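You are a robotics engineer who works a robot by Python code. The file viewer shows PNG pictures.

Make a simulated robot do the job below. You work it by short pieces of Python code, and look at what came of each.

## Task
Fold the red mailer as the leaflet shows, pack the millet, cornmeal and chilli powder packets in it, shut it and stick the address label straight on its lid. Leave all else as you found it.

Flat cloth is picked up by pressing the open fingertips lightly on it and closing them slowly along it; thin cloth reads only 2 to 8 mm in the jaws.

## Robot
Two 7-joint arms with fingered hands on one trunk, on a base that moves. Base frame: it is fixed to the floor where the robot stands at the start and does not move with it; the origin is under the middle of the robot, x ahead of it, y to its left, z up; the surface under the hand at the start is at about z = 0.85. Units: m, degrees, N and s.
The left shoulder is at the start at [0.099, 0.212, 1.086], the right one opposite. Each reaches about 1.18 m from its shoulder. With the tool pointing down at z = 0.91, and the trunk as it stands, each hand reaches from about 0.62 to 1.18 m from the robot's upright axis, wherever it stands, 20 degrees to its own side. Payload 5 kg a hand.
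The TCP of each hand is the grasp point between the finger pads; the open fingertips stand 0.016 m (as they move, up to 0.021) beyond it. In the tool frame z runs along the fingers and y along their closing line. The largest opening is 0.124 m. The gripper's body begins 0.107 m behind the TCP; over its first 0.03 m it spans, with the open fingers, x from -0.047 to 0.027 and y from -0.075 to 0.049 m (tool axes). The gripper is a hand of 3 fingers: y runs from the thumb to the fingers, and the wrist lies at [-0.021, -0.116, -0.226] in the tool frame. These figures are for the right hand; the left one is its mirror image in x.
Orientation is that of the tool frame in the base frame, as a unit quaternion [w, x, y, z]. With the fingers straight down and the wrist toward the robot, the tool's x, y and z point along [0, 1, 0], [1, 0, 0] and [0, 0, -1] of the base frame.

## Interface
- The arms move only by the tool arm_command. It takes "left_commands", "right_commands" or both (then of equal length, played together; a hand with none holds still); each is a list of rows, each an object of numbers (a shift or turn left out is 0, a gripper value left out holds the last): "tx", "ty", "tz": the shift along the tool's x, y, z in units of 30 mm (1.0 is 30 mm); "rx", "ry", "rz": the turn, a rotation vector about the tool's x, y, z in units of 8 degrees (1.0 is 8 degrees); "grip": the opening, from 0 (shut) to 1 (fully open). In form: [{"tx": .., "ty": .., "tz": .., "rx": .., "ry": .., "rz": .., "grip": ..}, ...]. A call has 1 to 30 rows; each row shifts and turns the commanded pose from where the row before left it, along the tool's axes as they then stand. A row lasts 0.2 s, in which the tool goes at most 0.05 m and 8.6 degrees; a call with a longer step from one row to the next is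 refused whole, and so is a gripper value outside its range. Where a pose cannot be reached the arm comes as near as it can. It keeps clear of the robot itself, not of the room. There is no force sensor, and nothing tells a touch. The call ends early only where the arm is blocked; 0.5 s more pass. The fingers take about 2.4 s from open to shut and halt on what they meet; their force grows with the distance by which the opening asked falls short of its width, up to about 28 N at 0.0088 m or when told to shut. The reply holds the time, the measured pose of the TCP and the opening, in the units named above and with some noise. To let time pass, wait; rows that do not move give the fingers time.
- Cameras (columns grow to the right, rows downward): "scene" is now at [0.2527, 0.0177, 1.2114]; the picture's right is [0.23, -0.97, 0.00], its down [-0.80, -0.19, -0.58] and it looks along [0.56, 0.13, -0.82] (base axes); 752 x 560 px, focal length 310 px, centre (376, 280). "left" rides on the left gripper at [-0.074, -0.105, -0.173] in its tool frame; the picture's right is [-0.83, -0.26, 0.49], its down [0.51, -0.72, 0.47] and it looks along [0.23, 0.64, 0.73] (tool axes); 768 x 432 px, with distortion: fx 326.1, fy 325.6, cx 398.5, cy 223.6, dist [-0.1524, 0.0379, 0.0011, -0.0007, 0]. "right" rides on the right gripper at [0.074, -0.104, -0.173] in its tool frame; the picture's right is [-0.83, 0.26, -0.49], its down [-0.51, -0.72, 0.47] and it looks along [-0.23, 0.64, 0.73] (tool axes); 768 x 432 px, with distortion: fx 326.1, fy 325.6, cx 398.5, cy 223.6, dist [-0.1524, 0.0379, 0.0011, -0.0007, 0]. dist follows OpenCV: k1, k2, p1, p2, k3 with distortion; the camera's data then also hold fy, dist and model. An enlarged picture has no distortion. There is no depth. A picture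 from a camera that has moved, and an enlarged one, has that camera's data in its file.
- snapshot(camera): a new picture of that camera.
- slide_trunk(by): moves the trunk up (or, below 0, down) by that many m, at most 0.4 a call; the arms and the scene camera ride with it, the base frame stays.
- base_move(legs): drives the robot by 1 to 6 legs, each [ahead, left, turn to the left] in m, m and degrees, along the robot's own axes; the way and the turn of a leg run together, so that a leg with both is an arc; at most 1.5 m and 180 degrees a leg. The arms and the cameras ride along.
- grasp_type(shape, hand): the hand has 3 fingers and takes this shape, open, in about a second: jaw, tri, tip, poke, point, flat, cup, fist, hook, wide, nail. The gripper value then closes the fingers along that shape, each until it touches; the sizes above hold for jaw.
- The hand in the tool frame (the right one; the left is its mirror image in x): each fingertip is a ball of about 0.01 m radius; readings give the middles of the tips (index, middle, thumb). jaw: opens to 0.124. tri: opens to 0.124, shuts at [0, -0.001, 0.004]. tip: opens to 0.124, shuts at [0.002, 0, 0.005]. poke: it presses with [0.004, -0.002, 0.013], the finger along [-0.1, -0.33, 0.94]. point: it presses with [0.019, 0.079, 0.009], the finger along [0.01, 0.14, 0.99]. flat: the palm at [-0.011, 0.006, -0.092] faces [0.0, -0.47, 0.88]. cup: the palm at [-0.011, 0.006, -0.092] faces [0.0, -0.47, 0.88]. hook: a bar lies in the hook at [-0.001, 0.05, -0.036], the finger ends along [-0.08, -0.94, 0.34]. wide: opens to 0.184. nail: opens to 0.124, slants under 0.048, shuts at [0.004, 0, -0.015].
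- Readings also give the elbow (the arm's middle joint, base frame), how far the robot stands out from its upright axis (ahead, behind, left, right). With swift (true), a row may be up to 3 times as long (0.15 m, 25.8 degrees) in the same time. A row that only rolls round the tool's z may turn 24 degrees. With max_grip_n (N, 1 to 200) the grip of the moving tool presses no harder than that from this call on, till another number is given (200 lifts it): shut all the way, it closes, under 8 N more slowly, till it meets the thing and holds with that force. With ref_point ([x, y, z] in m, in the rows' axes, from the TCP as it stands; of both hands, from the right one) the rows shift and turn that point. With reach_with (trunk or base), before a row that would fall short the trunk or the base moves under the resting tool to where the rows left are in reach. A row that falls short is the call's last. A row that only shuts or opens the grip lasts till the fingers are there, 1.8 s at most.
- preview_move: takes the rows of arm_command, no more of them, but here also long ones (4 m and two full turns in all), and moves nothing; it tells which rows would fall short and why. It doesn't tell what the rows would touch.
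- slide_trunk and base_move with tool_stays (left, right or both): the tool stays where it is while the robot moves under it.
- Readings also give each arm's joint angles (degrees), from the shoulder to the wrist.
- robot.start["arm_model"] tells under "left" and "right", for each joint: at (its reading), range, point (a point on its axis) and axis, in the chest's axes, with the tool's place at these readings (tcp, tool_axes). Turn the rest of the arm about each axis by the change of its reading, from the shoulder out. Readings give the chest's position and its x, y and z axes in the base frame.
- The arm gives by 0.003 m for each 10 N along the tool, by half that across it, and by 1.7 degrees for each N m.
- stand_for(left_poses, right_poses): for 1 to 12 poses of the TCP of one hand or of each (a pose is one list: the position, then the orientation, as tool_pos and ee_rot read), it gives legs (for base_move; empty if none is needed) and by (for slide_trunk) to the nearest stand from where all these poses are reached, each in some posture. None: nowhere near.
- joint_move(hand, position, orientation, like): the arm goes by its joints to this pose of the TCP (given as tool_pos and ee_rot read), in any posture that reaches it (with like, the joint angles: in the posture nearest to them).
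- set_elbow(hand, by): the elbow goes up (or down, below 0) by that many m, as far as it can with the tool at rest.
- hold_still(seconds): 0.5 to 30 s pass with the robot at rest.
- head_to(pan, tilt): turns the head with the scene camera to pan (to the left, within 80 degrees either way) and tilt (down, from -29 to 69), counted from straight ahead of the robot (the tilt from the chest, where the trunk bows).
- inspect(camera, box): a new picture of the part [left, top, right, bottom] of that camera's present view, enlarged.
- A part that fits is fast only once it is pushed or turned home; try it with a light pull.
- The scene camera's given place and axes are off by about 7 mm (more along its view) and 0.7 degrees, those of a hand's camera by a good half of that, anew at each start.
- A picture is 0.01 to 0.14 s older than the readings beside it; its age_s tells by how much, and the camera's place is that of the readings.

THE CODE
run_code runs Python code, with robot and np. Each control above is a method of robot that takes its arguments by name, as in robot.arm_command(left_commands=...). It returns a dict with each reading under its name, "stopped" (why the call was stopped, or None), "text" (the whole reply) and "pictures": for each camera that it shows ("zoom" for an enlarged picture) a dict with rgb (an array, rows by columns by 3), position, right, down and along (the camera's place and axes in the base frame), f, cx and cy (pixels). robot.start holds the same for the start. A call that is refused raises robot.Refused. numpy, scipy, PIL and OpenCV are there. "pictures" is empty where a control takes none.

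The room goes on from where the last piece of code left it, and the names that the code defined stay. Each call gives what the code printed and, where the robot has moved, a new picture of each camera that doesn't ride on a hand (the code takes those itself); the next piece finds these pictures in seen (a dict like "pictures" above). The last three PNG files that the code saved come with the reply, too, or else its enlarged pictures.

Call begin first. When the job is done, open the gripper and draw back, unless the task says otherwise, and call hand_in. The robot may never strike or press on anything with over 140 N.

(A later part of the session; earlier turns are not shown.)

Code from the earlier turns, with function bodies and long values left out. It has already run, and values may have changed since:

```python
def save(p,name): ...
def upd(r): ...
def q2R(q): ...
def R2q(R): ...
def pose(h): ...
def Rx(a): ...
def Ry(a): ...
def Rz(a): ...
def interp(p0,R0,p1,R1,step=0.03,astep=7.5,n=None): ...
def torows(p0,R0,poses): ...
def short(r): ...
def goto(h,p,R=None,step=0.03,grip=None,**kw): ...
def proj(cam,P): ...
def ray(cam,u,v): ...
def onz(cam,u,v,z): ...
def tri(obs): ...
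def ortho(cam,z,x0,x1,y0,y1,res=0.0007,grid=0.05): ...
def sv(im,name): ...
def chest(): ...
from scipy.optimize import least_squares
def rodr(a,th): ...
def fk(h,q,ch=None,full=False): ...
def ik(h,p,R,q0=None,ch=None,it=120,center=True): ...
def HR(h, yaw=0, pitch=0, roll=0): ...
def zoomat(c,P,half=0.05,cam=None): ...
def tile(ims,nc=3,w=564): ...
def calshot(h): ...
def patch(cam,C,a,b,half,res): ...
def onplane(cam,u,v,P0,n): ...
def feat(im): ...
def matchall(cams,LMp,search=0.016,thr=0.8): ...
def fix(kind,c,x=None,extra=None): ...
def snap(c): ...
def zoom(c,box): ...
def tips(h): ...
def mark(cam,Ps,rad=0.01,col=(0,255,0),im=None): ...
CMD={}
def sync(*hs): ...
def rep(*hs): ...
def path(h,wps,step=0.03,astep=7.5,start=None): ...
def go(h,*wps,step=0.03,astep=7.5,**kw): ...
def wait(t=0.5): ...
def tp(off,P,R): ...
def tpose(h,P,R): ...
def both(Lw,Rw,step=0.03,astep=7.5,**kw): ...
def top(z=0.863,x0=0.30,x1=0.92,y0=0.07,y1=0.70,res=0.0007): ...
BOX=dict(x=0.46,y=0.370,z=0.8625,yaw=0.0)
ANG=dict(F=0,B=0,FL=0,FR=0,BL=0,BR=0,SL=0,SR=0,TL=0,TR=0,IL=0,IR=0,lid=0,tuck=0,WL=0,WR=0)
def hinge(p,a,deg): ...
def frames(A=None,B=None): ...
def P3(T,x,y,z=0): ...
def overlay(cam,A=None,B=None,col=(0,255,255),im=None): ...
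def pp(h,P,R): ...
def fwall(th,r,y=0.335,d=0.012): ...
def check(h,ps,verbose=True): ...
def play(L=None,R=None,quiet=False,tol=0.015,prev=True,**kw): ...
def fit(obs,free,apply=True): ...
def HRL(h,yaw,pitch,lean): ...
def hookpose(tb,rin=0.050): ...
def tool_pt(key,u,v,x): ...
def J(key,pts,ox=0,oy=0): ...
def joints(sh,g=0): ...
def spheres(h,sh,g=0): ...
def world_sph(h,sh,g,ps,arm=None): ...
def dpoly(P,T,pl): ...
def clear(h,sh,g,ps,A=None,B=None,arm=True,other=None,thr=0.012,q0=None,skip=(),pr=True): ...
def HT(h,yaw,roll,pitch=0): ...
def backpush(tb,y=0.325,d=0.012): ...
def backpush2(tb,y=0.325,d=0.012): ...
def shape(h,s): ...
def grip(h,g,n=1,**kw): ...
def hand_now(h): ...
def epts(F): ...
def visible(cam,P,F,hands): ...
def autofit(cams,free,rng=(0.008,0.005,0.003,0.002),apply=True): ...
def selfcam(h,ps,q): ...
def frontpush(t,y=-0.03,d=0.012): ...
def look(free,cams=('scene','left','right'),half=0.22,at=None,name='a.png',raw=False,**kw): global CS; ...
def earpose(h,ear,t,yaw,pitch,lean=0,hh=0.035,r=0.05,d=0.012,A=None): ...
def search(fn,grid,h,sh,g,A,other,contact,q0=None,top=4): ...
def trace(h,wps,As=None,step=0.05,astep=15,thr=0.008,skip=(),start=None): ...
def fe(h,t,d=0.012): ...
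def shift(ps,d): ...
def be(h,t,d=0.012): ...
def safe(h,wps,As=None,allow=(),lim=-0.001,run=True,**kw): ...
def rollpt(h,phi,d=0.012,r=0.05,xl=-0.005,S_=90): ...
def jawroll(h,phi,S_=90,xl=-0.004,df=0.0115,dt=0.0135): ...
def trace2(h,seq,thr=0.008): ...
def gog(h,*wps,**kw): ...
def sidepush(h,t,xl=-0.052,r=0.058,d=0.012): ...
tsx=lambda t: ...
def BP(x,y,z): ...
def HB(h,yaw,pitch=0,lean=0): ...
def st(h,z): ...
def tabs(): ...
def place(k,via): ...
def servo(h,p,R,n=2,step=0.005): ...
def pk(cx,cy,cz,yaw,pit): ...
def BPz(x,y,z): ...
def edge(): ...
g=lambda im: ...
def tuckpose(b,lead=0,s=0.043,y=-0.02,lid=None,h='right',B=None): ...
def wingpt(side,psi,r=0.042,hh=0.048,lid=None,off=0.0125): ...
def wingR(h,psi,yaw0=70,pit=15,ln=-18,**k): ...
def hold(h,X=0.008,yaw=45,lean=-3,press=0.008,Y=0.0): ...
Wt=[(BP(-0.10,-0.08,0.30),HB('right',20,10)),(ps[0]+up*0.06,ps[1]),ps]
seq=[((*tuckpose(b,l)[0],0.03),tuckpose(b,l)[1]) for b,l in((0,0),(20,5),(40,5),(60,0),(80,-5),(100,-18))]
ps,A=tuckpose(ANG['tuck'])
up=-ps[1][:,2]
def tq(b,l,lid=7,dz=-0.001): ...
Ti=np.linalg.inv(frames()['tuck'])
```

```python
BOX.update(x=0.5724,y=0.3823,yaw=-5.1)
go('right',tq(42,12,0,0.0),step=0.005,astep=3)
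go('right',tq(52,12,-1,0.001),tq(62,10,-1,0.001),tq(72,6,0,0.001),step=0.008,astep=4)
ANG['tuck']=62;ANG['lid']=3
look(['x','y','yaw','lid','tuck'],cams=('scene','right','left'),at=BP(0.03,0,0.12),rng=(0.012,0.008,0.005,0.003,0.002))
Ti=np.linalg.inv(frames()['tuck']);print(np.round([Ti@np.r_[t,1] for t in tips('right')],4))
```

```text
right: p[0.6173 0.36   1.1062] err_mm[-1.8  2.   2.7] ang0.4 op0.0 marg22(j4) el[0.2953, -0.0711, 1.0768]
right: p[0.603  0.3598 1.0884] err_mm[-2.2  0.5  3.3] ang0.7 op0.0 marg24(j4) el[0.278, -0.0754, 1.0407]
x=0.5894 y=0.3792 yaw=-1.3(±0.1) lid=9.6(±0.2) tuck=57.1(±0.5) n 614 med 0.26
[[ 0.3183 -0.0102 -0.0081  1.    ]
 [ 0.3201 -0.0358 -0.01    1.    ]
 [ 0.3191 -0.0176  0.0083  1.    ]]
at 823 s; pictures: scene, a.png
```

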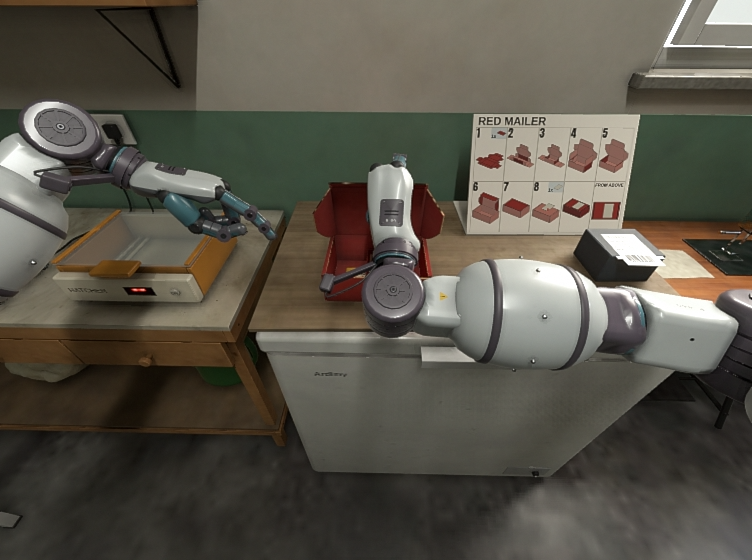

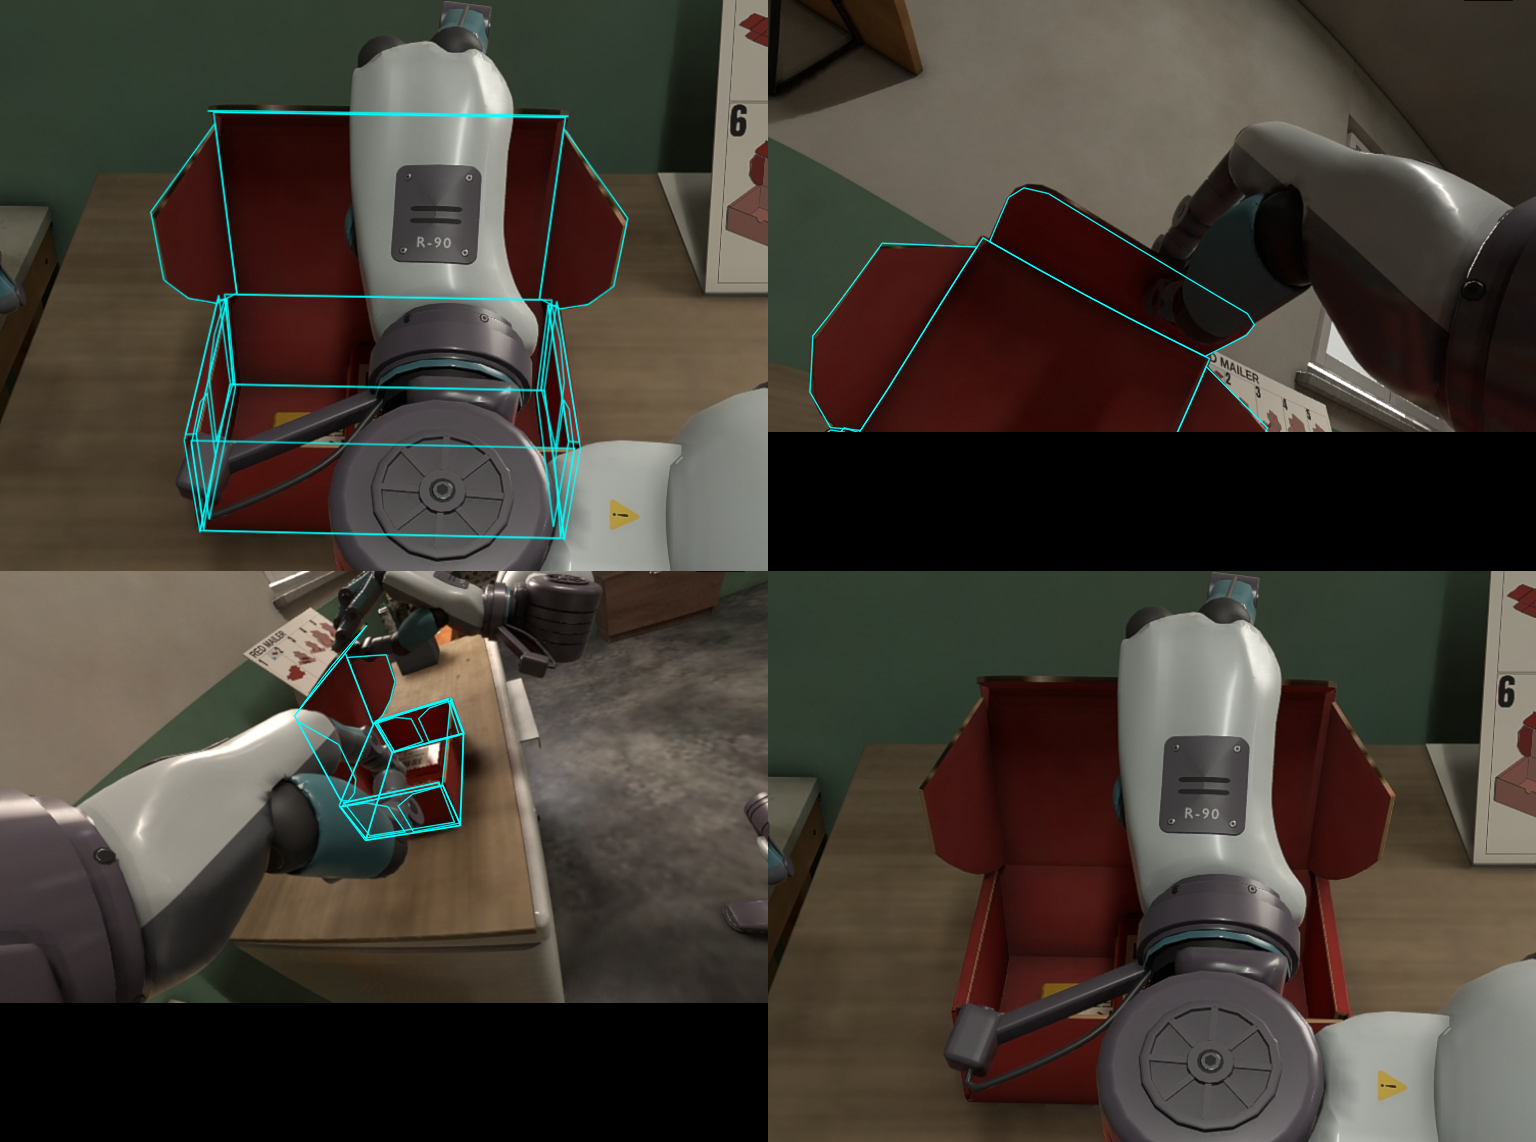

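```python
Wq=[tq(68,4,8,0.002),tq(80,-2,7,0.002),tq(92,-9,6,0.002),tq(102,-16,6,0.002)]
trace('right',Wq,[{'tuck':b,'lid':8} for b in(62,75,88,98)],thr=0.02,skip=('tuck',))
go('right',*Wq,step=0.006,astep=3)
ANG['tuck']=94;ANG['lid']=8
look(['x','y','yaw','lid','tuck'],cams=('scene','right','left'),at=BP(0.03,0,0.12),rng=(0.012,0.008,0.005,0.003,0.002))
Ti=np.linalg.inv(frames()['tuck']);print(np.round([Ti@np.r_[t,1] for t in tips('right')],4))
```

```text
trace right: marg24.0 ep0 cam0.047 
right: p[0.6049 0.3601 1.0625] err_mm[-3.1  1.4  4. ] ang0.6 op0.0 marg28(j6) el[0.268, -0.0808, 1.0159]
x=0.5918 y=0.3793 yaw=-1.2(±0.1) lid=7.8(±0.1) tuck=93.4(±0.3) n 727 med 0.32
[[ 0.3161 -0.0096 -0.0075  1.    ]
 [ 0.3168 -0.0354 -0.0077  1.    ]
 [ 0.3216 -0.0181  0.0102  1.    ]]
at 825 s; pictures: scene, a.png
```

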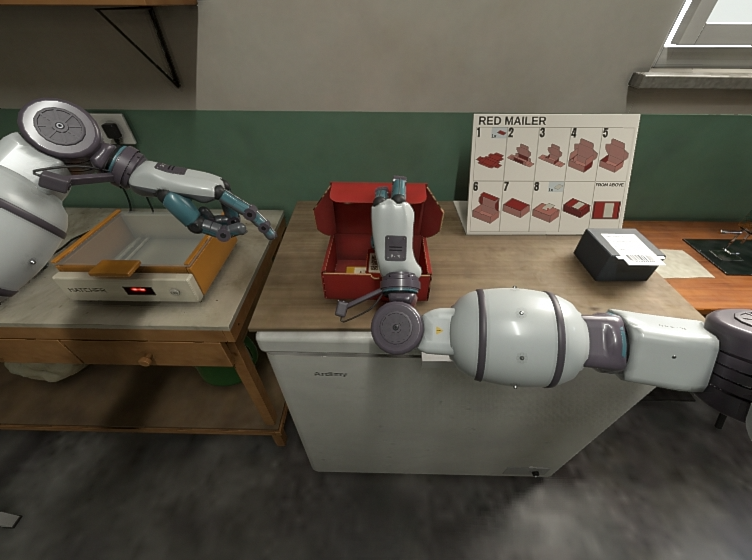

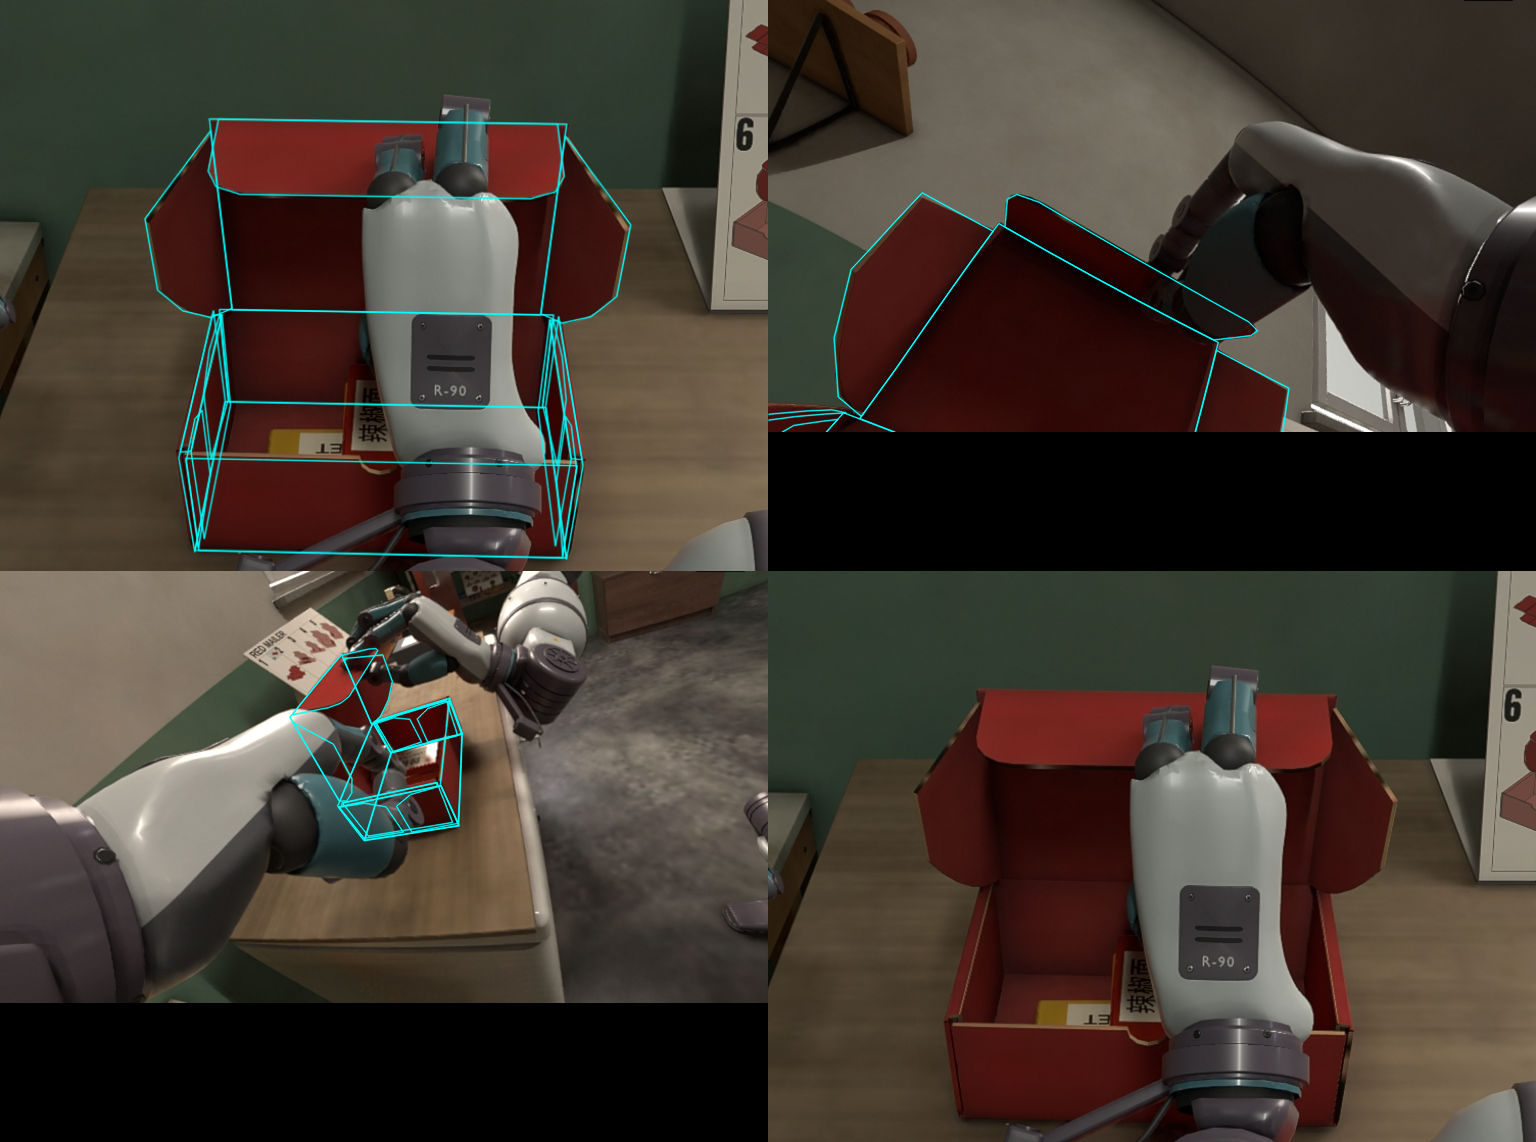

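```python
Wq=[tq(109,-22,7,0.002),tq(116,-28,7,0.002)]
w=trace('right',Wq,[{'tuck':b,'lid':8} for b in(102,108)],thr=0.03,skip=('tuck',))
assert all(v>0.003 for v,i in w.values())
go('right',*Wq,step=0.005,astep=3)
ANG['tuck']=107
look(['x','y','yaw','lid','tuck'],cams=('scene','right','left'),at=BP(0.03,0,0.12),rng=(0.008,0.005,0.003,0.002),name='b.png')
go('right',tq(100,-18,8,0.002),tq(85,-10,8,0.002),tq(72,-4,8,0.002),step=0.008,astep=4)
grip('right',0.3,2)
p,R=CMD['right']
go('right',(p-R[:,2]*0.055,R),step=0.012)
ANG['tuck']=70
safe('right',[(BP(-0.10,-0.14,0.25),HB('right',30,35))],lim=-0.003,quiet=True)
look(['x','y','yaw','lid','tuck','WL','WR'],cams=('scene','right','left'),at=BP(0.03,0,0.12),rng=(0.012,0.008,0.005,0.003,0.002))
```

```text
trace right: marg33.0 ep0 cam0.043 freezer/wrist:15@1 handle/arm:20@1 freezer/arm:21@1 lid/itip:24@1 table/wrist:25@1 lid/mtip:26@1 lid/ttip:27@1
right: p[0.6096 0.3598 1.0539] err_mm[-2.6  0.9  6.2] ang0.8 op0.0 marg27(j6) el[0.2659, -0.0716, 1.0114]
x=0.5930 y=0.3791 yaw=-1.3(±0.1) lid=7.2(±0.1) tuck=105.9(±0.3) n 710 med 0.33
right: p[0.607  0.3587 1.081 ] err_mm[ 0.1 -0.1  1. ] ang0.3 op0.0 marg23(j4) el[0.2686, -0.0885, 1.0416]
right: p[0.5531 0.3591 1.097 ] err_mm[-1.1 -0.8  1.4] ang0.3 op0.0371 marg16(j4) el[0.2682, -0.0968, 1.0425]
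trace right: marg6.0 ep0 cam0.046 
x=0.5885 y=0.3767 yaw=-1.4(±0.0) lid=5.1(±0.1) tuck=67.9(±0.3) WL=64.1(±0.5) WR=62.3(±0.4) n 1230 med 0.39
at 834 s; pictures: scene, b.png, a.png
```

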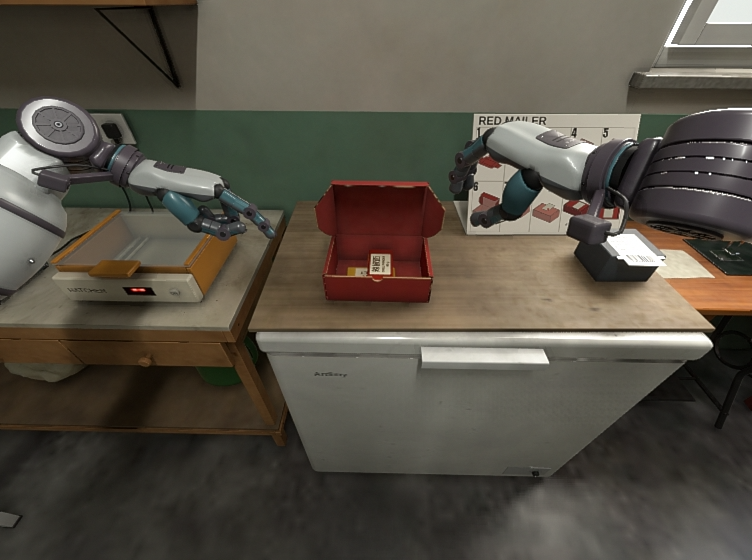

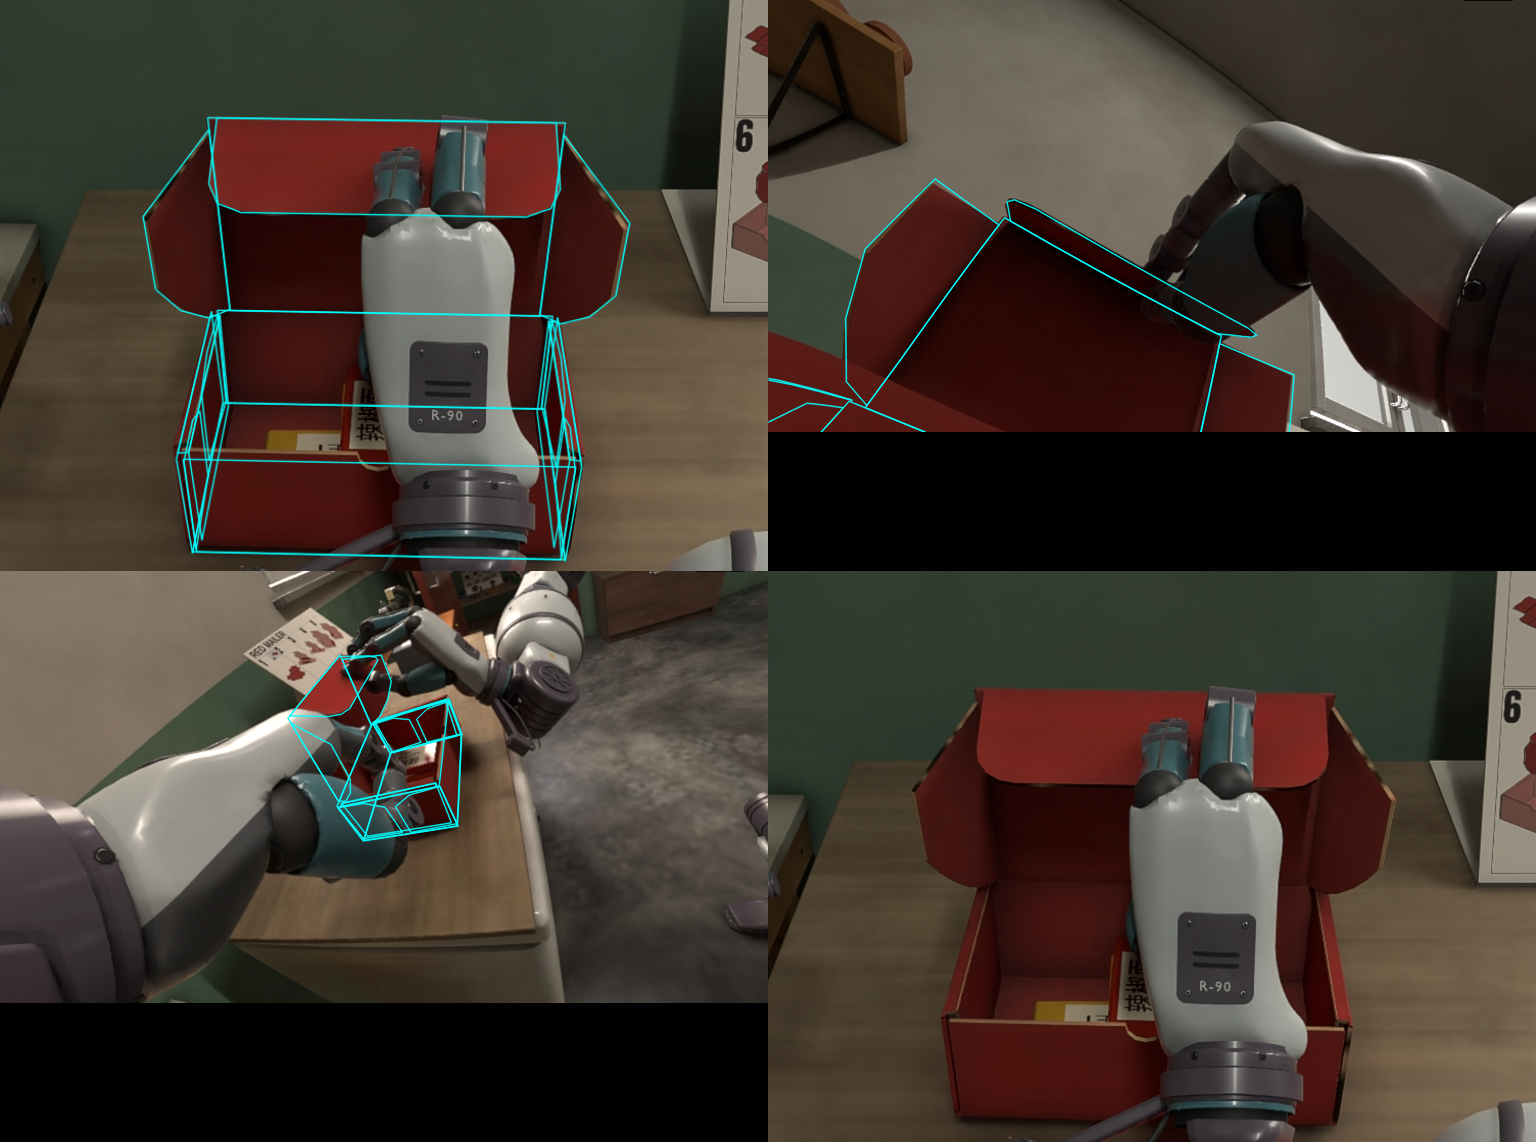

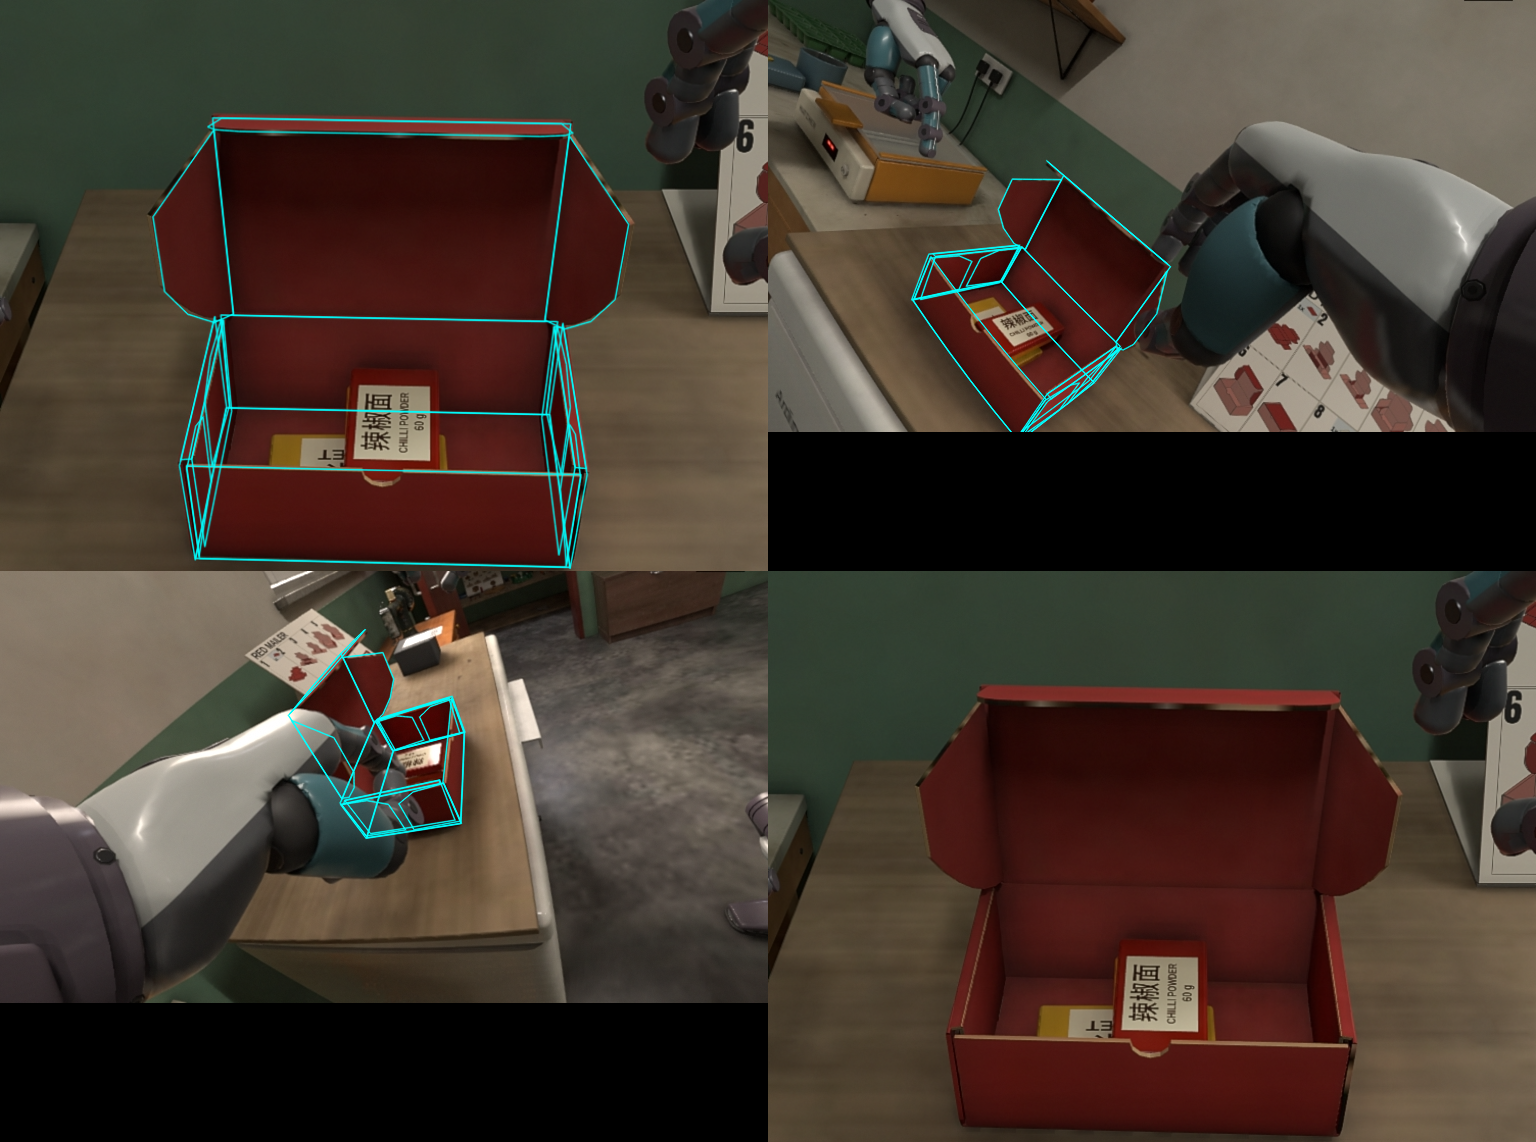

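```python
upd(robot.base_move(legs=[[0.06,0,0]]));wait(1);sync()
shape('left','jaw');grip('left',0.5,2);grip('right',0.5,2)
look(['x','y','yaw','lid','tuck','WL','WR'],cams=('scene','right','left'),at=BP(0.03,0,0.12))
def Wpose(h,phi,psi,hf,g=0.5,yaw=50,pit=22,lean=0,gap=0,info=False):
    side='L' if h=='left' else 'R'; s=1 if h=='left' else -1
    A={'lid':phi,'WL':psi,'WR':psi};F=frames(A);R=HB(h,yaw,pit,lean)
    n,P,r=spheres(h,'jaw',g);P=P@R.T;ii=[n.index('itip'),n.index('mtip')];it=n.index('ttip')
    Li=np.linalg.inv(F['lid']);Wi=np.linalg.inv(F['W'+side])
    def res(p):
        f=(P[ii]+p)@Li[:3,:3].T+Li[:3,3];t=Wi[:3,:3]@(P[it]+p)+Wi[:3,3]
        return [f[:,2].max()+0.0125+gap,f[:,0].mean()-0.142-hf,t[2]+0.0125]
    p=least_squares(res,P3(F['lid'],0.25,s*0.09,0)).x
    if info:
        f=(P[ii]+p)@Li[:3,:3].T+Li[:3,3];t=Wi[:3,:3]@(P[it]+p)+Wi[:3,3]
        print(f'phi{phi} fing h{np.round(f[:,0]-0.142,3)} y{np.round(f[:,1],3)} z{np.round(f[:,2],3)} thumb h{t[0]-0.142:.3f} r{abs(t[1])-0.0975:.3f} Z{(P[it]+p)[2]-0.8625:.3f}')
    return (p,R),A
for yaw,pit,g in((50,22,0.5),(42,20,0.55)):
  q=None;print(yaw,pit,g)
  for phi,psi,hf,ln in((5,62,0.12,0),(5,96,0.12,0),(20,96,0.112,0),(35,96,0.104,0),(52,96,0.098,0)):
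    ps,A=Wpose('right',phi,psi,hf,g,yaw,pit,ln,info=True);pl,_=Wpose('left',phi,psi,hf,g,yaw,pit,ln)
    ol=world_sph('left','jaw',g,pl,ik('left',*pl)['q'])
    _,s=clear('right','jaw',g,ps,A,q0=q,other=ol,thr=0.02);q=s['q']
```

```text
x=0.5904 y=0.3772 yaw=-1.6(±0.0) lid=4.8(±0.1) tuck=69.5(±0.3) WL=63.8(±0.4) WR=61.6(±0.4) n 1380 med 0.28
50 22 0.5
phi5 fing h[0.12 0.12] y[-0.064 -0.079] z[-0.012 -0.033] thumb h0.093 r0.041 Z0.163
   ep0.0 m34 q[126, 57, -93, 110, 86, -31, 9]  WR/ttip:-1 lid/itip:0 lid/idip:2 lid/i2:2 tuck/i2:3 tuck/idip:3 WR/t3:3 WR/t2:6 tuck/itip:7
phi5 fing h[0.12 0.12] y[-0.043 -0.058] z[-0.013 -0.033] thumb h0.093 r0.029 Z0.163
   ep0.0 m34 q[122, 55, -88, 110, 81, -34, 12]  WR/ttip:-0 lid/itip:1 lid/idip:2 lid/i2:2 tuck/i2:3 tuck/idip:3 WR/t3:7 tuck/itip:7 WR/t2:13
phi20 fing h[0.115 0.109] y[-0.042 -0.057] z[-0.013 -0.032] thumb h0.099 r0.035 Z0.156
   ep0.0 m29 q[119, 57, -85, 115, 76, -36, 16]  WR/ttip:-0 lid/itip:1 lid/idip:4 lid/i2:6 WR/t3:7 tuck/i2:7 tuck/idip:7 tuck/itip:11 WR/t2:14
phi35 fing h[0.109 0.099] y[-0.042 -0.057] z[-0.013 -0.03 ] thumb h0.107 r0.038 Z0.141
   ep0.0 m25 q[115, 59, -82, 119, 72, -36, 19]  WR/ttip:-1 lid/itip:1 lid/idip:6 WR/t3:7 lid/i2:10 tuck/i2:13 tuck/idip:13 WR/t2:16 tuck/itip:16
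phi52 fing h[0.106 0.09 ] y[-0.042 -0.057] z[-0.012 -0.026] thumb h0.118 r0.036 Z0.120
   ep0.0 m22 q[111, 60, -81, 122, 67, -37, 23]  WR/ttip:0 lid/itip:0 lid/idip:8 WR/t3:10 lid/i2:14 lid/mtip:14 tuck/t3:14 tuck/t2:15 tuck/ttip:18
42 20 0.55
phi5 fing h[0.12 0.12] y[-0.073 -0.091] z[-0.013 -0.031] thumb h0.094 r0.057 Z0.164
   ep0.0 m30 q[125, 58, -91, 114, 71, -38, 26]  WR/ttip:-1 lid/itip:1 WR/t3:2 lid/idip:2 lid/i2:2 tuck/i2:2 tuck/idip:2 WR/t2:7 tuck/itip:7
phi5 fing h[0.12 0.12] y[-0.044 -0.061] z[-0.012 -0.031] thumb h0.094 r0.043 Z0.164
   ep0.0 m30 q[121, 55, -86, 114, 67, -41, 30]  WR/ttip:-0 lid/itip:0 lid/idip:2 lid/i2:2 tuck/i2:2 tuck/idip:2 WR/t3:5 tuck/itip:7 WR/t2:10
phi20 fing h[0.115 0.109] y[-0.043 -0.061] z[-0.013 -0.03 ] thumb h0.104 r0.048 Z0.156
   ep0.0 m26 q[118, 57, -83, 118, 64, -43, 33]  WR/ttip:-0 lid/itip:1 lid/idip:4 lid/i2:6 WR/t3:6 tuck/i2:7 tuck/idip:7 tuck/itip:11 WR/t2:15
phi35 fing h[0.109 0.099] y[-0.043 -0.06 ] z[-0.012 -0.028] thumb h0.114 r0.049 Z0.141
   ep0.0 m22 q[115, 58, -81, 122, 60, -44, 35]  WR/ttip:0 lid/itip:0 lid/idip:6 lid/i2:10 WR/t3:11 tuck/t2:12 tuck/i2:13 tuck/idip:13 tuck/t3:14
phi52 fing h[0.105 0.091] y[-0.043 -0.061] z[-0.013 -0.025] thumb h0.128 r0.044 Z0.121
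   ep0.0 m18 q[111, 60, -80, 126, 56, -44, 38]  lid/itip:1 lid/idip:8 WR/ttip:8 tuck/t3:9 tuck/t2:11 tuck/ttip:12 lid/mtip:13 lid/i2:13 WR/t3:19
at 842 s; pictures: scene, a.png
```

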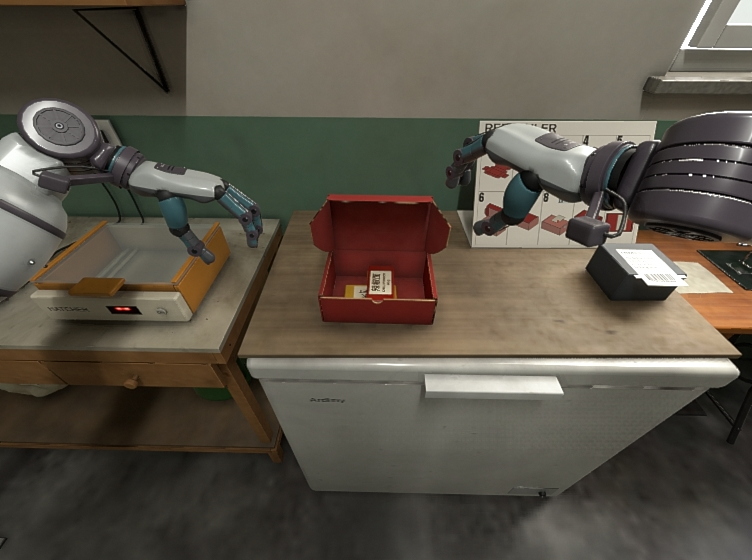

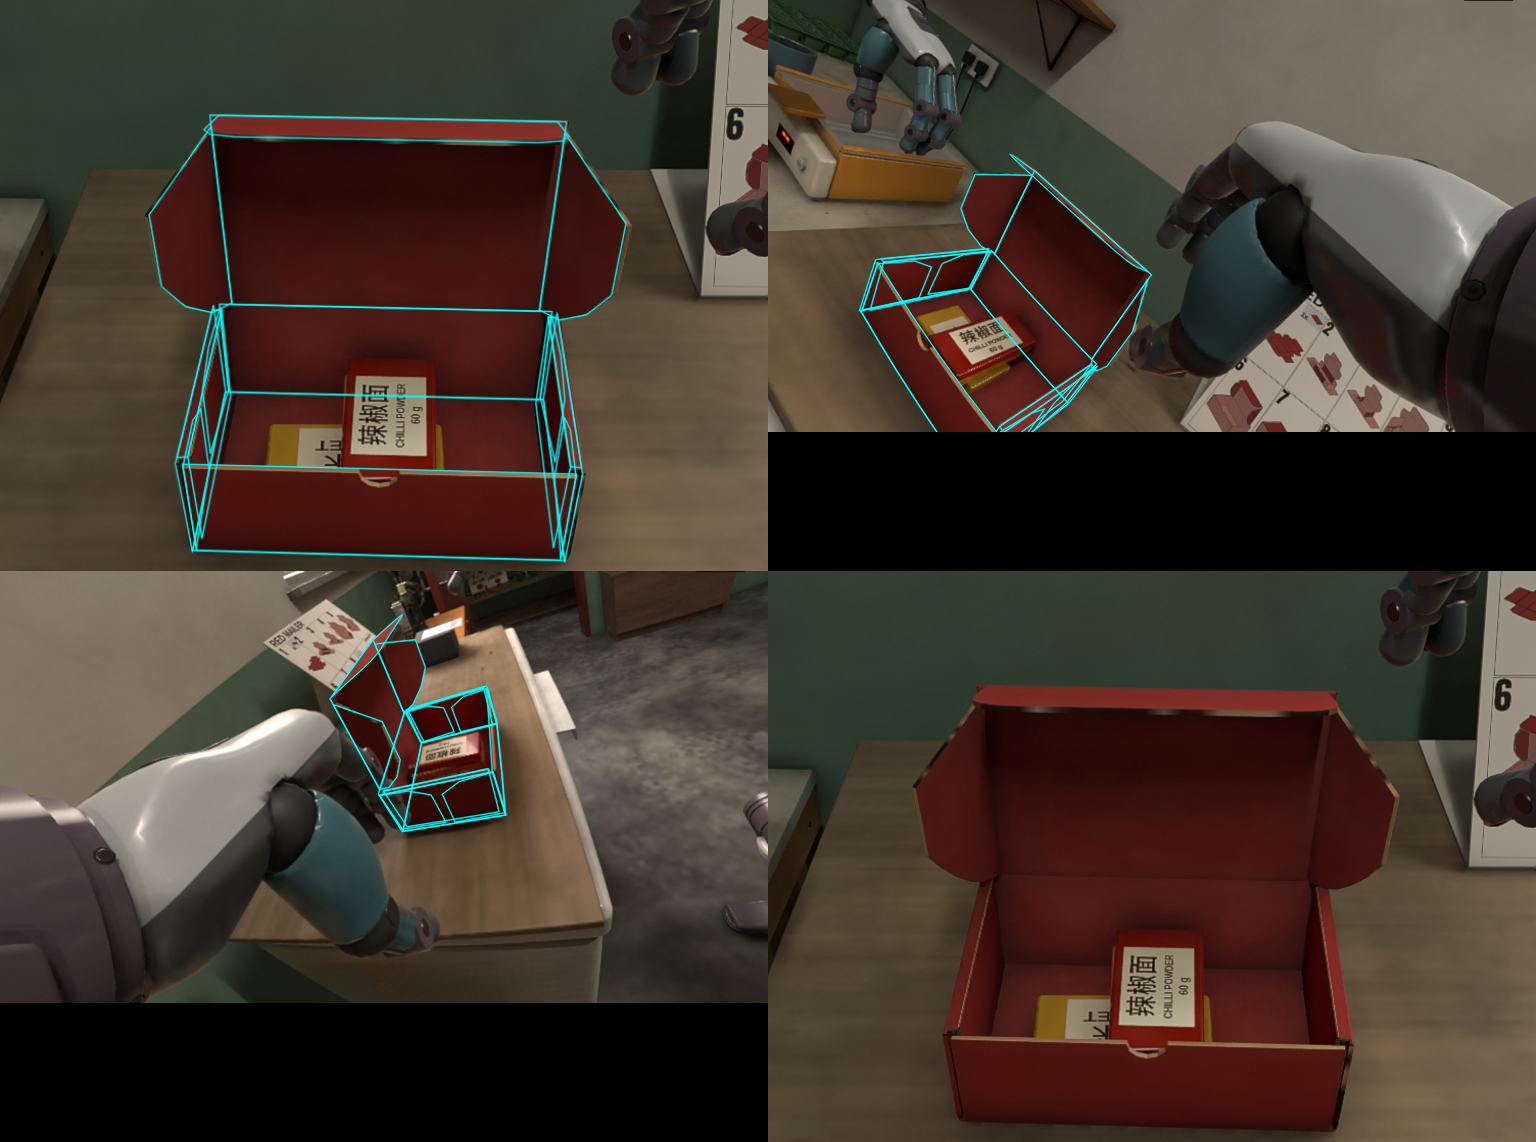

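```python
def Wk(h,phi,psi=97,gap=0,info=False):
    t=(phi-5)/47
    return Wpose(h,phi,psi,0.121-0.031*t,0.53,47+5*t,22+10*t,14*t,gap,info)
for h in('right','left'):
  q=None;o='left' if h=='right' else 'right'
  for phi,psi,gap in((5,50,0.008),(5,70,0.006),(5,97,0.004),(15,97,0),(25,97,0),(35,97,0),(45,97,0),(52,97,0)):
    ps,A=Wk(h,phi,psi,gap,info=h=='right');pl,_=Wk(o,phi,psi,gap);A['WL']=A['WR']=max(psi,63)
    ol=world_sph(o,'jaw',0.53,pl,ik(o,*pl)['q'])
    _,s=clear(h,'jaw',0.53,ps,A,q0=q,other=ol,thr=0.008);q=s['q']
c=snap('right');sv(np.hstack([ortho(c,0.9045,0.50,0.68,0.26,0.50,0.0004,0.01),ortho(zoomat('scene',BP(0,0,0.04),0.15),0.9045,0.50,0.68,0.26,0.50,0.0004,0.01)]),'a.png');print(BP(-0.069,0,0),BP(0.069,0,0))
```

```text
phi5 fing h[0.121 0.121] y[-0.073 -0.089] z[-0.02  -0.041] thumb h0.093 r0.047 Z0.163
   ep0.0 m34 q[126, 58, -93, 110, 81, -32, 14]  
phi5 fing h[0.121 0.121] y[-0.058 -0.074] z[-0.018 -0.039] thumb h0.093 r0.037 Z0.163
   ep0.0 m33 q[122, 56, -88, 111, 78, -35, 16]  WR/ttip:-1 WR/t3:4 WR/t2:6 lid/itip:6 lid/idip:8 lid/i2:8
phi5 fing h[0.121 0.121] y[-0.042 -0.058] z[-0.017 -0.037] thumb h0.093 r0.031 Z0.163
   ep0.0 m33 q[119, 55, -84, 111, 75, -37, 19]  WR/ttip:-1 lid/itip:5 lid/idip:6 lid/i2:6 tuck/i2:6 tuck/idip:6 WR/t3:6
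phi15 fing h[0.116 0.113] y[-0.041 -0.057] z[-0.012 -0.033] thumb h0.090 r0.037 Z0.152
   ep0.0 m28 q[114, 58, -81, 116, 67, -34, 22]  WR/ttip:-0 lid/itip:0 lid/idip:3 lid/i2:3 tuck/i2:4 tuck/idip:4 WR/t3:7
phi25 fing h[0.111 0.105] y[-0.041 -0.057] z[-0.012 -0.032] thumb h0.088 r0.038 Z0.138
   ep0.0 m24 q[109, 60, -79, 120, 59, -30, 24]  WR/ttip:-1 lid/itip:0 lid/idip:3 lid/i2:4 tuck/i2:5 tuck/idip:7 WR/t3:7
phi35 fing h[0.105 0.097] y[-0.041 -0.056] z[-0.012 -0.032] thumb h0.085 r0.040 Z0.122
   ep0.0 m22 q[104, 61, -76, 122, 51, -26, 26]  WR/ttip:-1 lid/itip:0 lid/idip:4 lid/i2:6 WR/t3:7
phi45 fing h[0.1   0.089] y[-0.042 -0.056] z[-0.012 -0.031] thumb h0.083 r0.042 Z0.104
   ep0.0 m20 q[98, 63, -74, 124, 42, -21, 29]  WR/ttip:-0 lid/itip:0 lid/idip:5 WR/t3:7 lid/i2:8
phi52 fing h[0.096 0.084] y[-0.042 -0.056] z[-0.013 -0.03 ] thumb h0.082 r0.043 Z0.092
   ep0.0 m20 q[93, 63, -71, 124, 36, -18, 31]  WR/ttip:-0 lid/itip:1 lid/idip:6 TR/ttip:6 IR/ttip:7 WR/t3:8
   ep0.0 m36 q[87, 45, -41, 108, 73, -59, 0]  
   ep0.0 m35 q[89, 44, -43, 109, 72, -59, 2]  WL/ttip:-0 WL/t3:4 WL/t2:6 lid/itip:7 lid/idip:8 lid/i2:8
   ep0.0 m35 q[90, 44, -45, 109, 70, -58, 4]  WL/ttip:-1 lid/itip:4 lid/idip:6 lid/i2:6 tuck/i2:6 tuck/idip:6 WL/t3:6
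   ep0.0 m30 q[86, 46, -44, 114, 68, -53, 4]  WL/ttip:-0 lid/itip:1 lid/idip:3 lid/i2:3 tuck/i2:4 tuck/idip:4 WL/t3:7
   ep0.0 m26 q[82, 49, -43, 118, 66, -47, 3]  WL/ttip:-1 lid/itip:0 lid/idip:3 lid/i2:4 tuck/i2:5 tuck/idip:7 WL/t3:7
   ep0.0 m24 q[77, 51, -42, 120, 64, -41, 1]  WL/ttip:-1 lid/itip:1 lid/idip:4 lid/i2:6 WL/t3:7
   ep0.0 m22 q[73, 52, -42, 122, 63, -34, -3]  WL/ttip:-1 lid/itip:0 lid/idip:5 WL/t3:7 lid/i2:8
   ep0.0 m22 q[70, 53, -42, 122, 63, -29, -6]  WL/ttip:-1 lid/itip:0 lid/idip:6 TL/ttip:6 IL/ttip:7 WL/t3:8
[0.52147402 0.37917884 0.8625    ] [0.65941966 0.37530584 0.8625    ]
at 842 s; pictures: a.png
```

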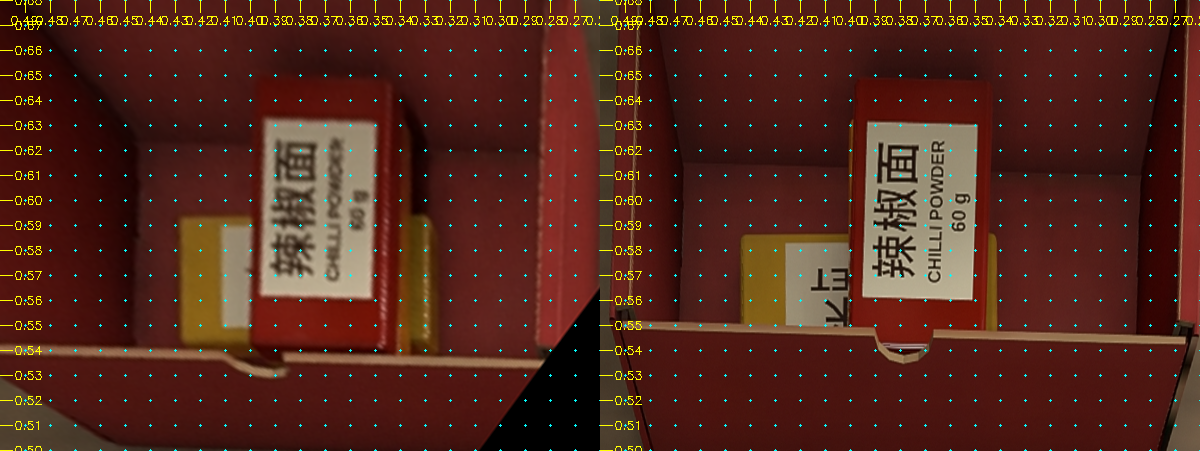

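```python
grip('left',0.53,1);grip('right',0.53,1)
App={}
for h,s in(('left',1),('right',-1)):
    ps,_=Wk(h,5,45,0.010)
    App[h]=[(ps[0]+[-0.01,s*0.07,0.05],ps[1]),(ps[0]+[0,s*0.03,0.01],ps[1]),ps]
    w=trace(h,App[h]);assert all(v>0 for v,i in w.values())
both(App['left'],App['right'])
ER={h:pose(h)[0]-CMD[h][0] for h in App}
def Wgo(seq,step=0.006):
    both([(Wk('left',*a)[0][0]-ER['left']*0.7,Wk('left',*a)[0][1]) for a in seq],[(Wk('right',*a)[0][0]-ER['right']*0.7,Wk('right',*a)[0][1]) for a in seq],step=step,astep=3)
Wgo([(5,70,0.008),(5,85,0.008),(6,97,0.006)])
ANG['WL']=ANG['WR']=95
look(['x','y','yaw','lid','WL','WR'],cams=('scene','right','left'),at=BP(0.03,0,0.10),half=0.18)
```

```text
trace left: marg36.0 ep0 cam0.017 
trace right: marg17.0 ep0 cam0.049 
left: p[0.6608 0.4884 1.0462] err_mm[-2.   0.6  0.7] ang0.3 op0.0654 marg36(j4) el[0.2567, 0.9122, 1.0037]
right: p[0.656  0.263  1.0458] err_mm[-0.5  0.2  0.3] ang0.1 op0.0646 marg34(j4) el[0.2351, -0.2146, 1.222]
left: p[0.6554 0.4541 1.0455] err_mm[-1.9  1.7  1.3] ang0.4 op0.0658 marg35(j4) el[0.2765, 0.8935, 0.9944]
right: p[0.6528 0.2963 1.044 ] err_mm[ 0.9 -1.6 -0.5] ang0.3 op0.0663 marg32(j4) el[0.2546, -0.2012, 1.2155]
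x=0.5900 y=0.3769 yaw=-1.6(±0.1) lid=4.9(±0.1) WL=93.1(±0.3) WR=90.1(±0.3) n 1167 med 0.29
at 848 s; pictures: scene, a.png
```

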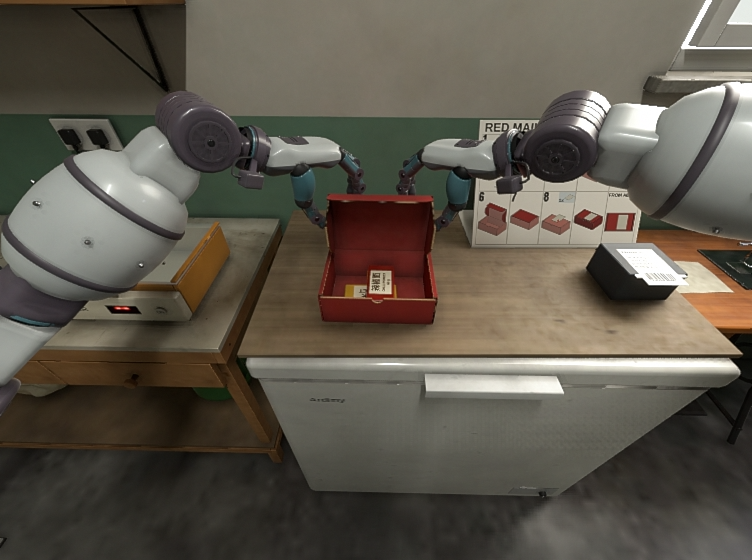

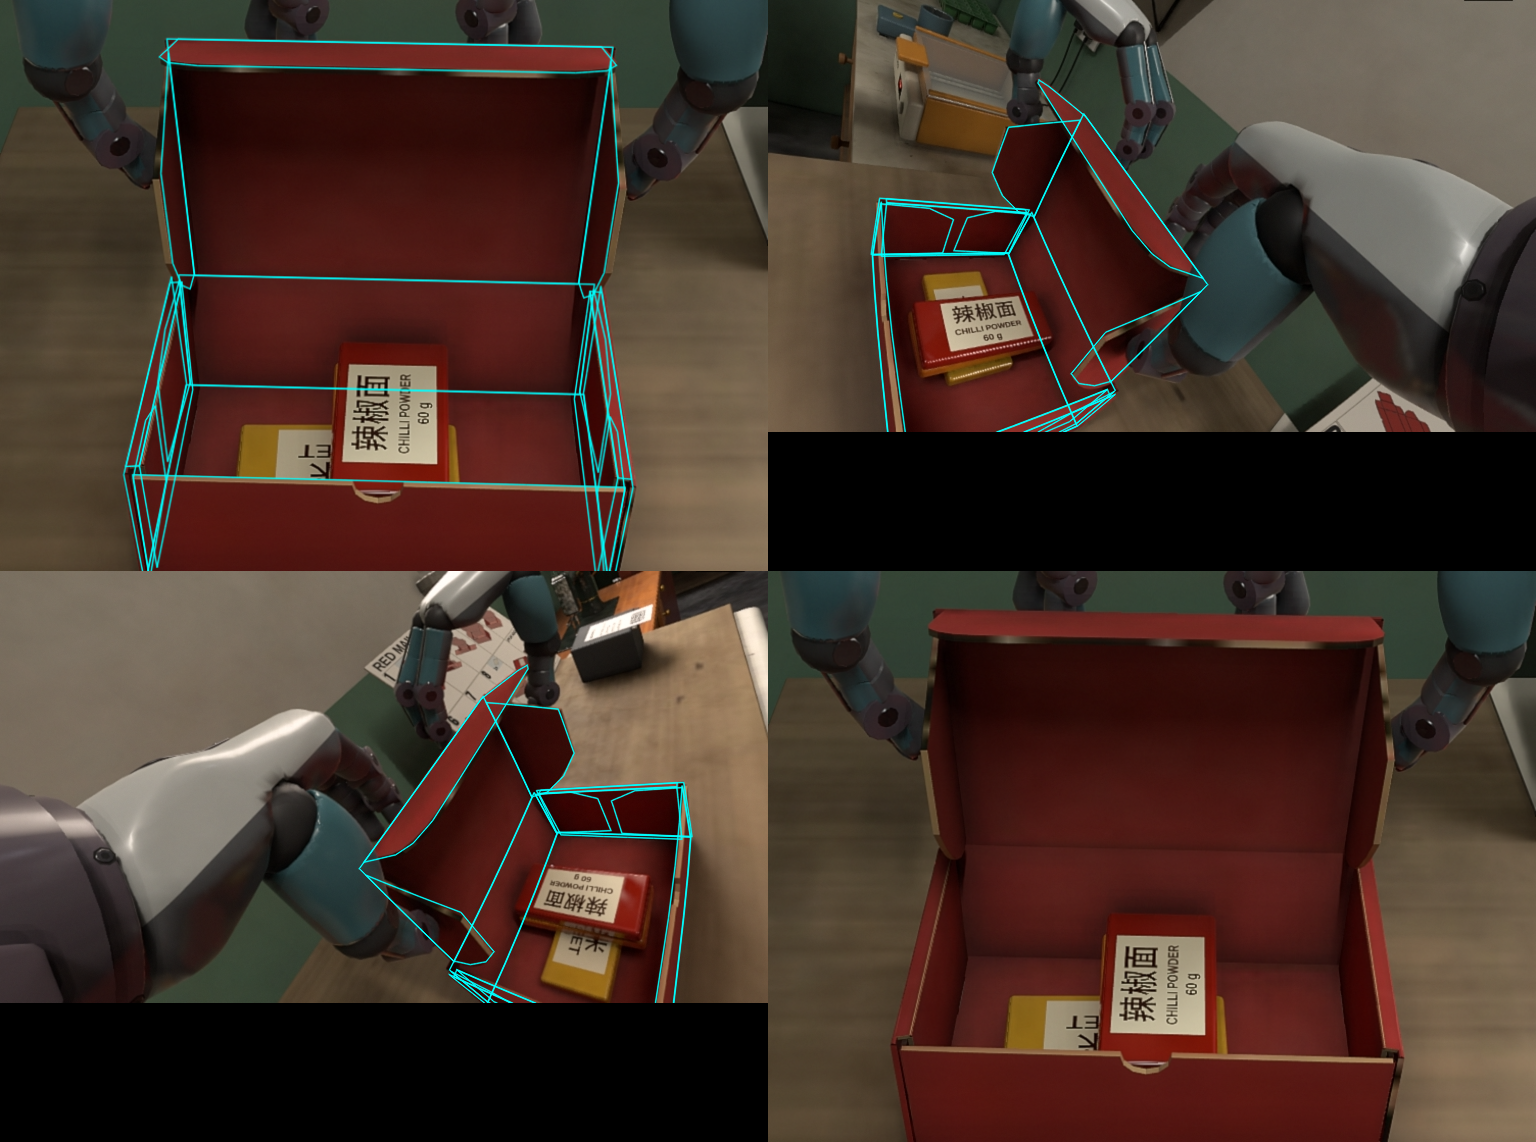

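```python
ER['left'][1]+=0.0025/0.7;ER['right'][1]-=0.004/0.7
Wgo([(6,97,0.005),(10,97,0.001),(17,97,0),(25,97,0)])
ANG['WL']=ANG['WR']=96;ANG['lid']=23
look(['x','y','yaw','lid','WL','WR'],cams=('scene','right','left'),at=BP(0.02,0,0.09),half=0.18)
```

```text
left: p[0.616  0.4511 1.0261] err_mm[-2.3  1.3  1.2] ang0.3 op0.065 marg26(j4) el[0.2324, 0.9171, 0.9647]
right: p[0.612  0.3036 1.0258] err_mm[-1.   0.1  0.7] ang0.4 op0.0649 marg24(j4) el[0.2263, -0.2249, 1.1821]
x=0.5871 y=0.3766 yaw=-2.2(±0.1) lid=20.4(±0.1) WL=99.7(±0.4) WR=98.9(±0.4) n 1080 med 0.35
at 850 s; pictures: scene, a.png
```

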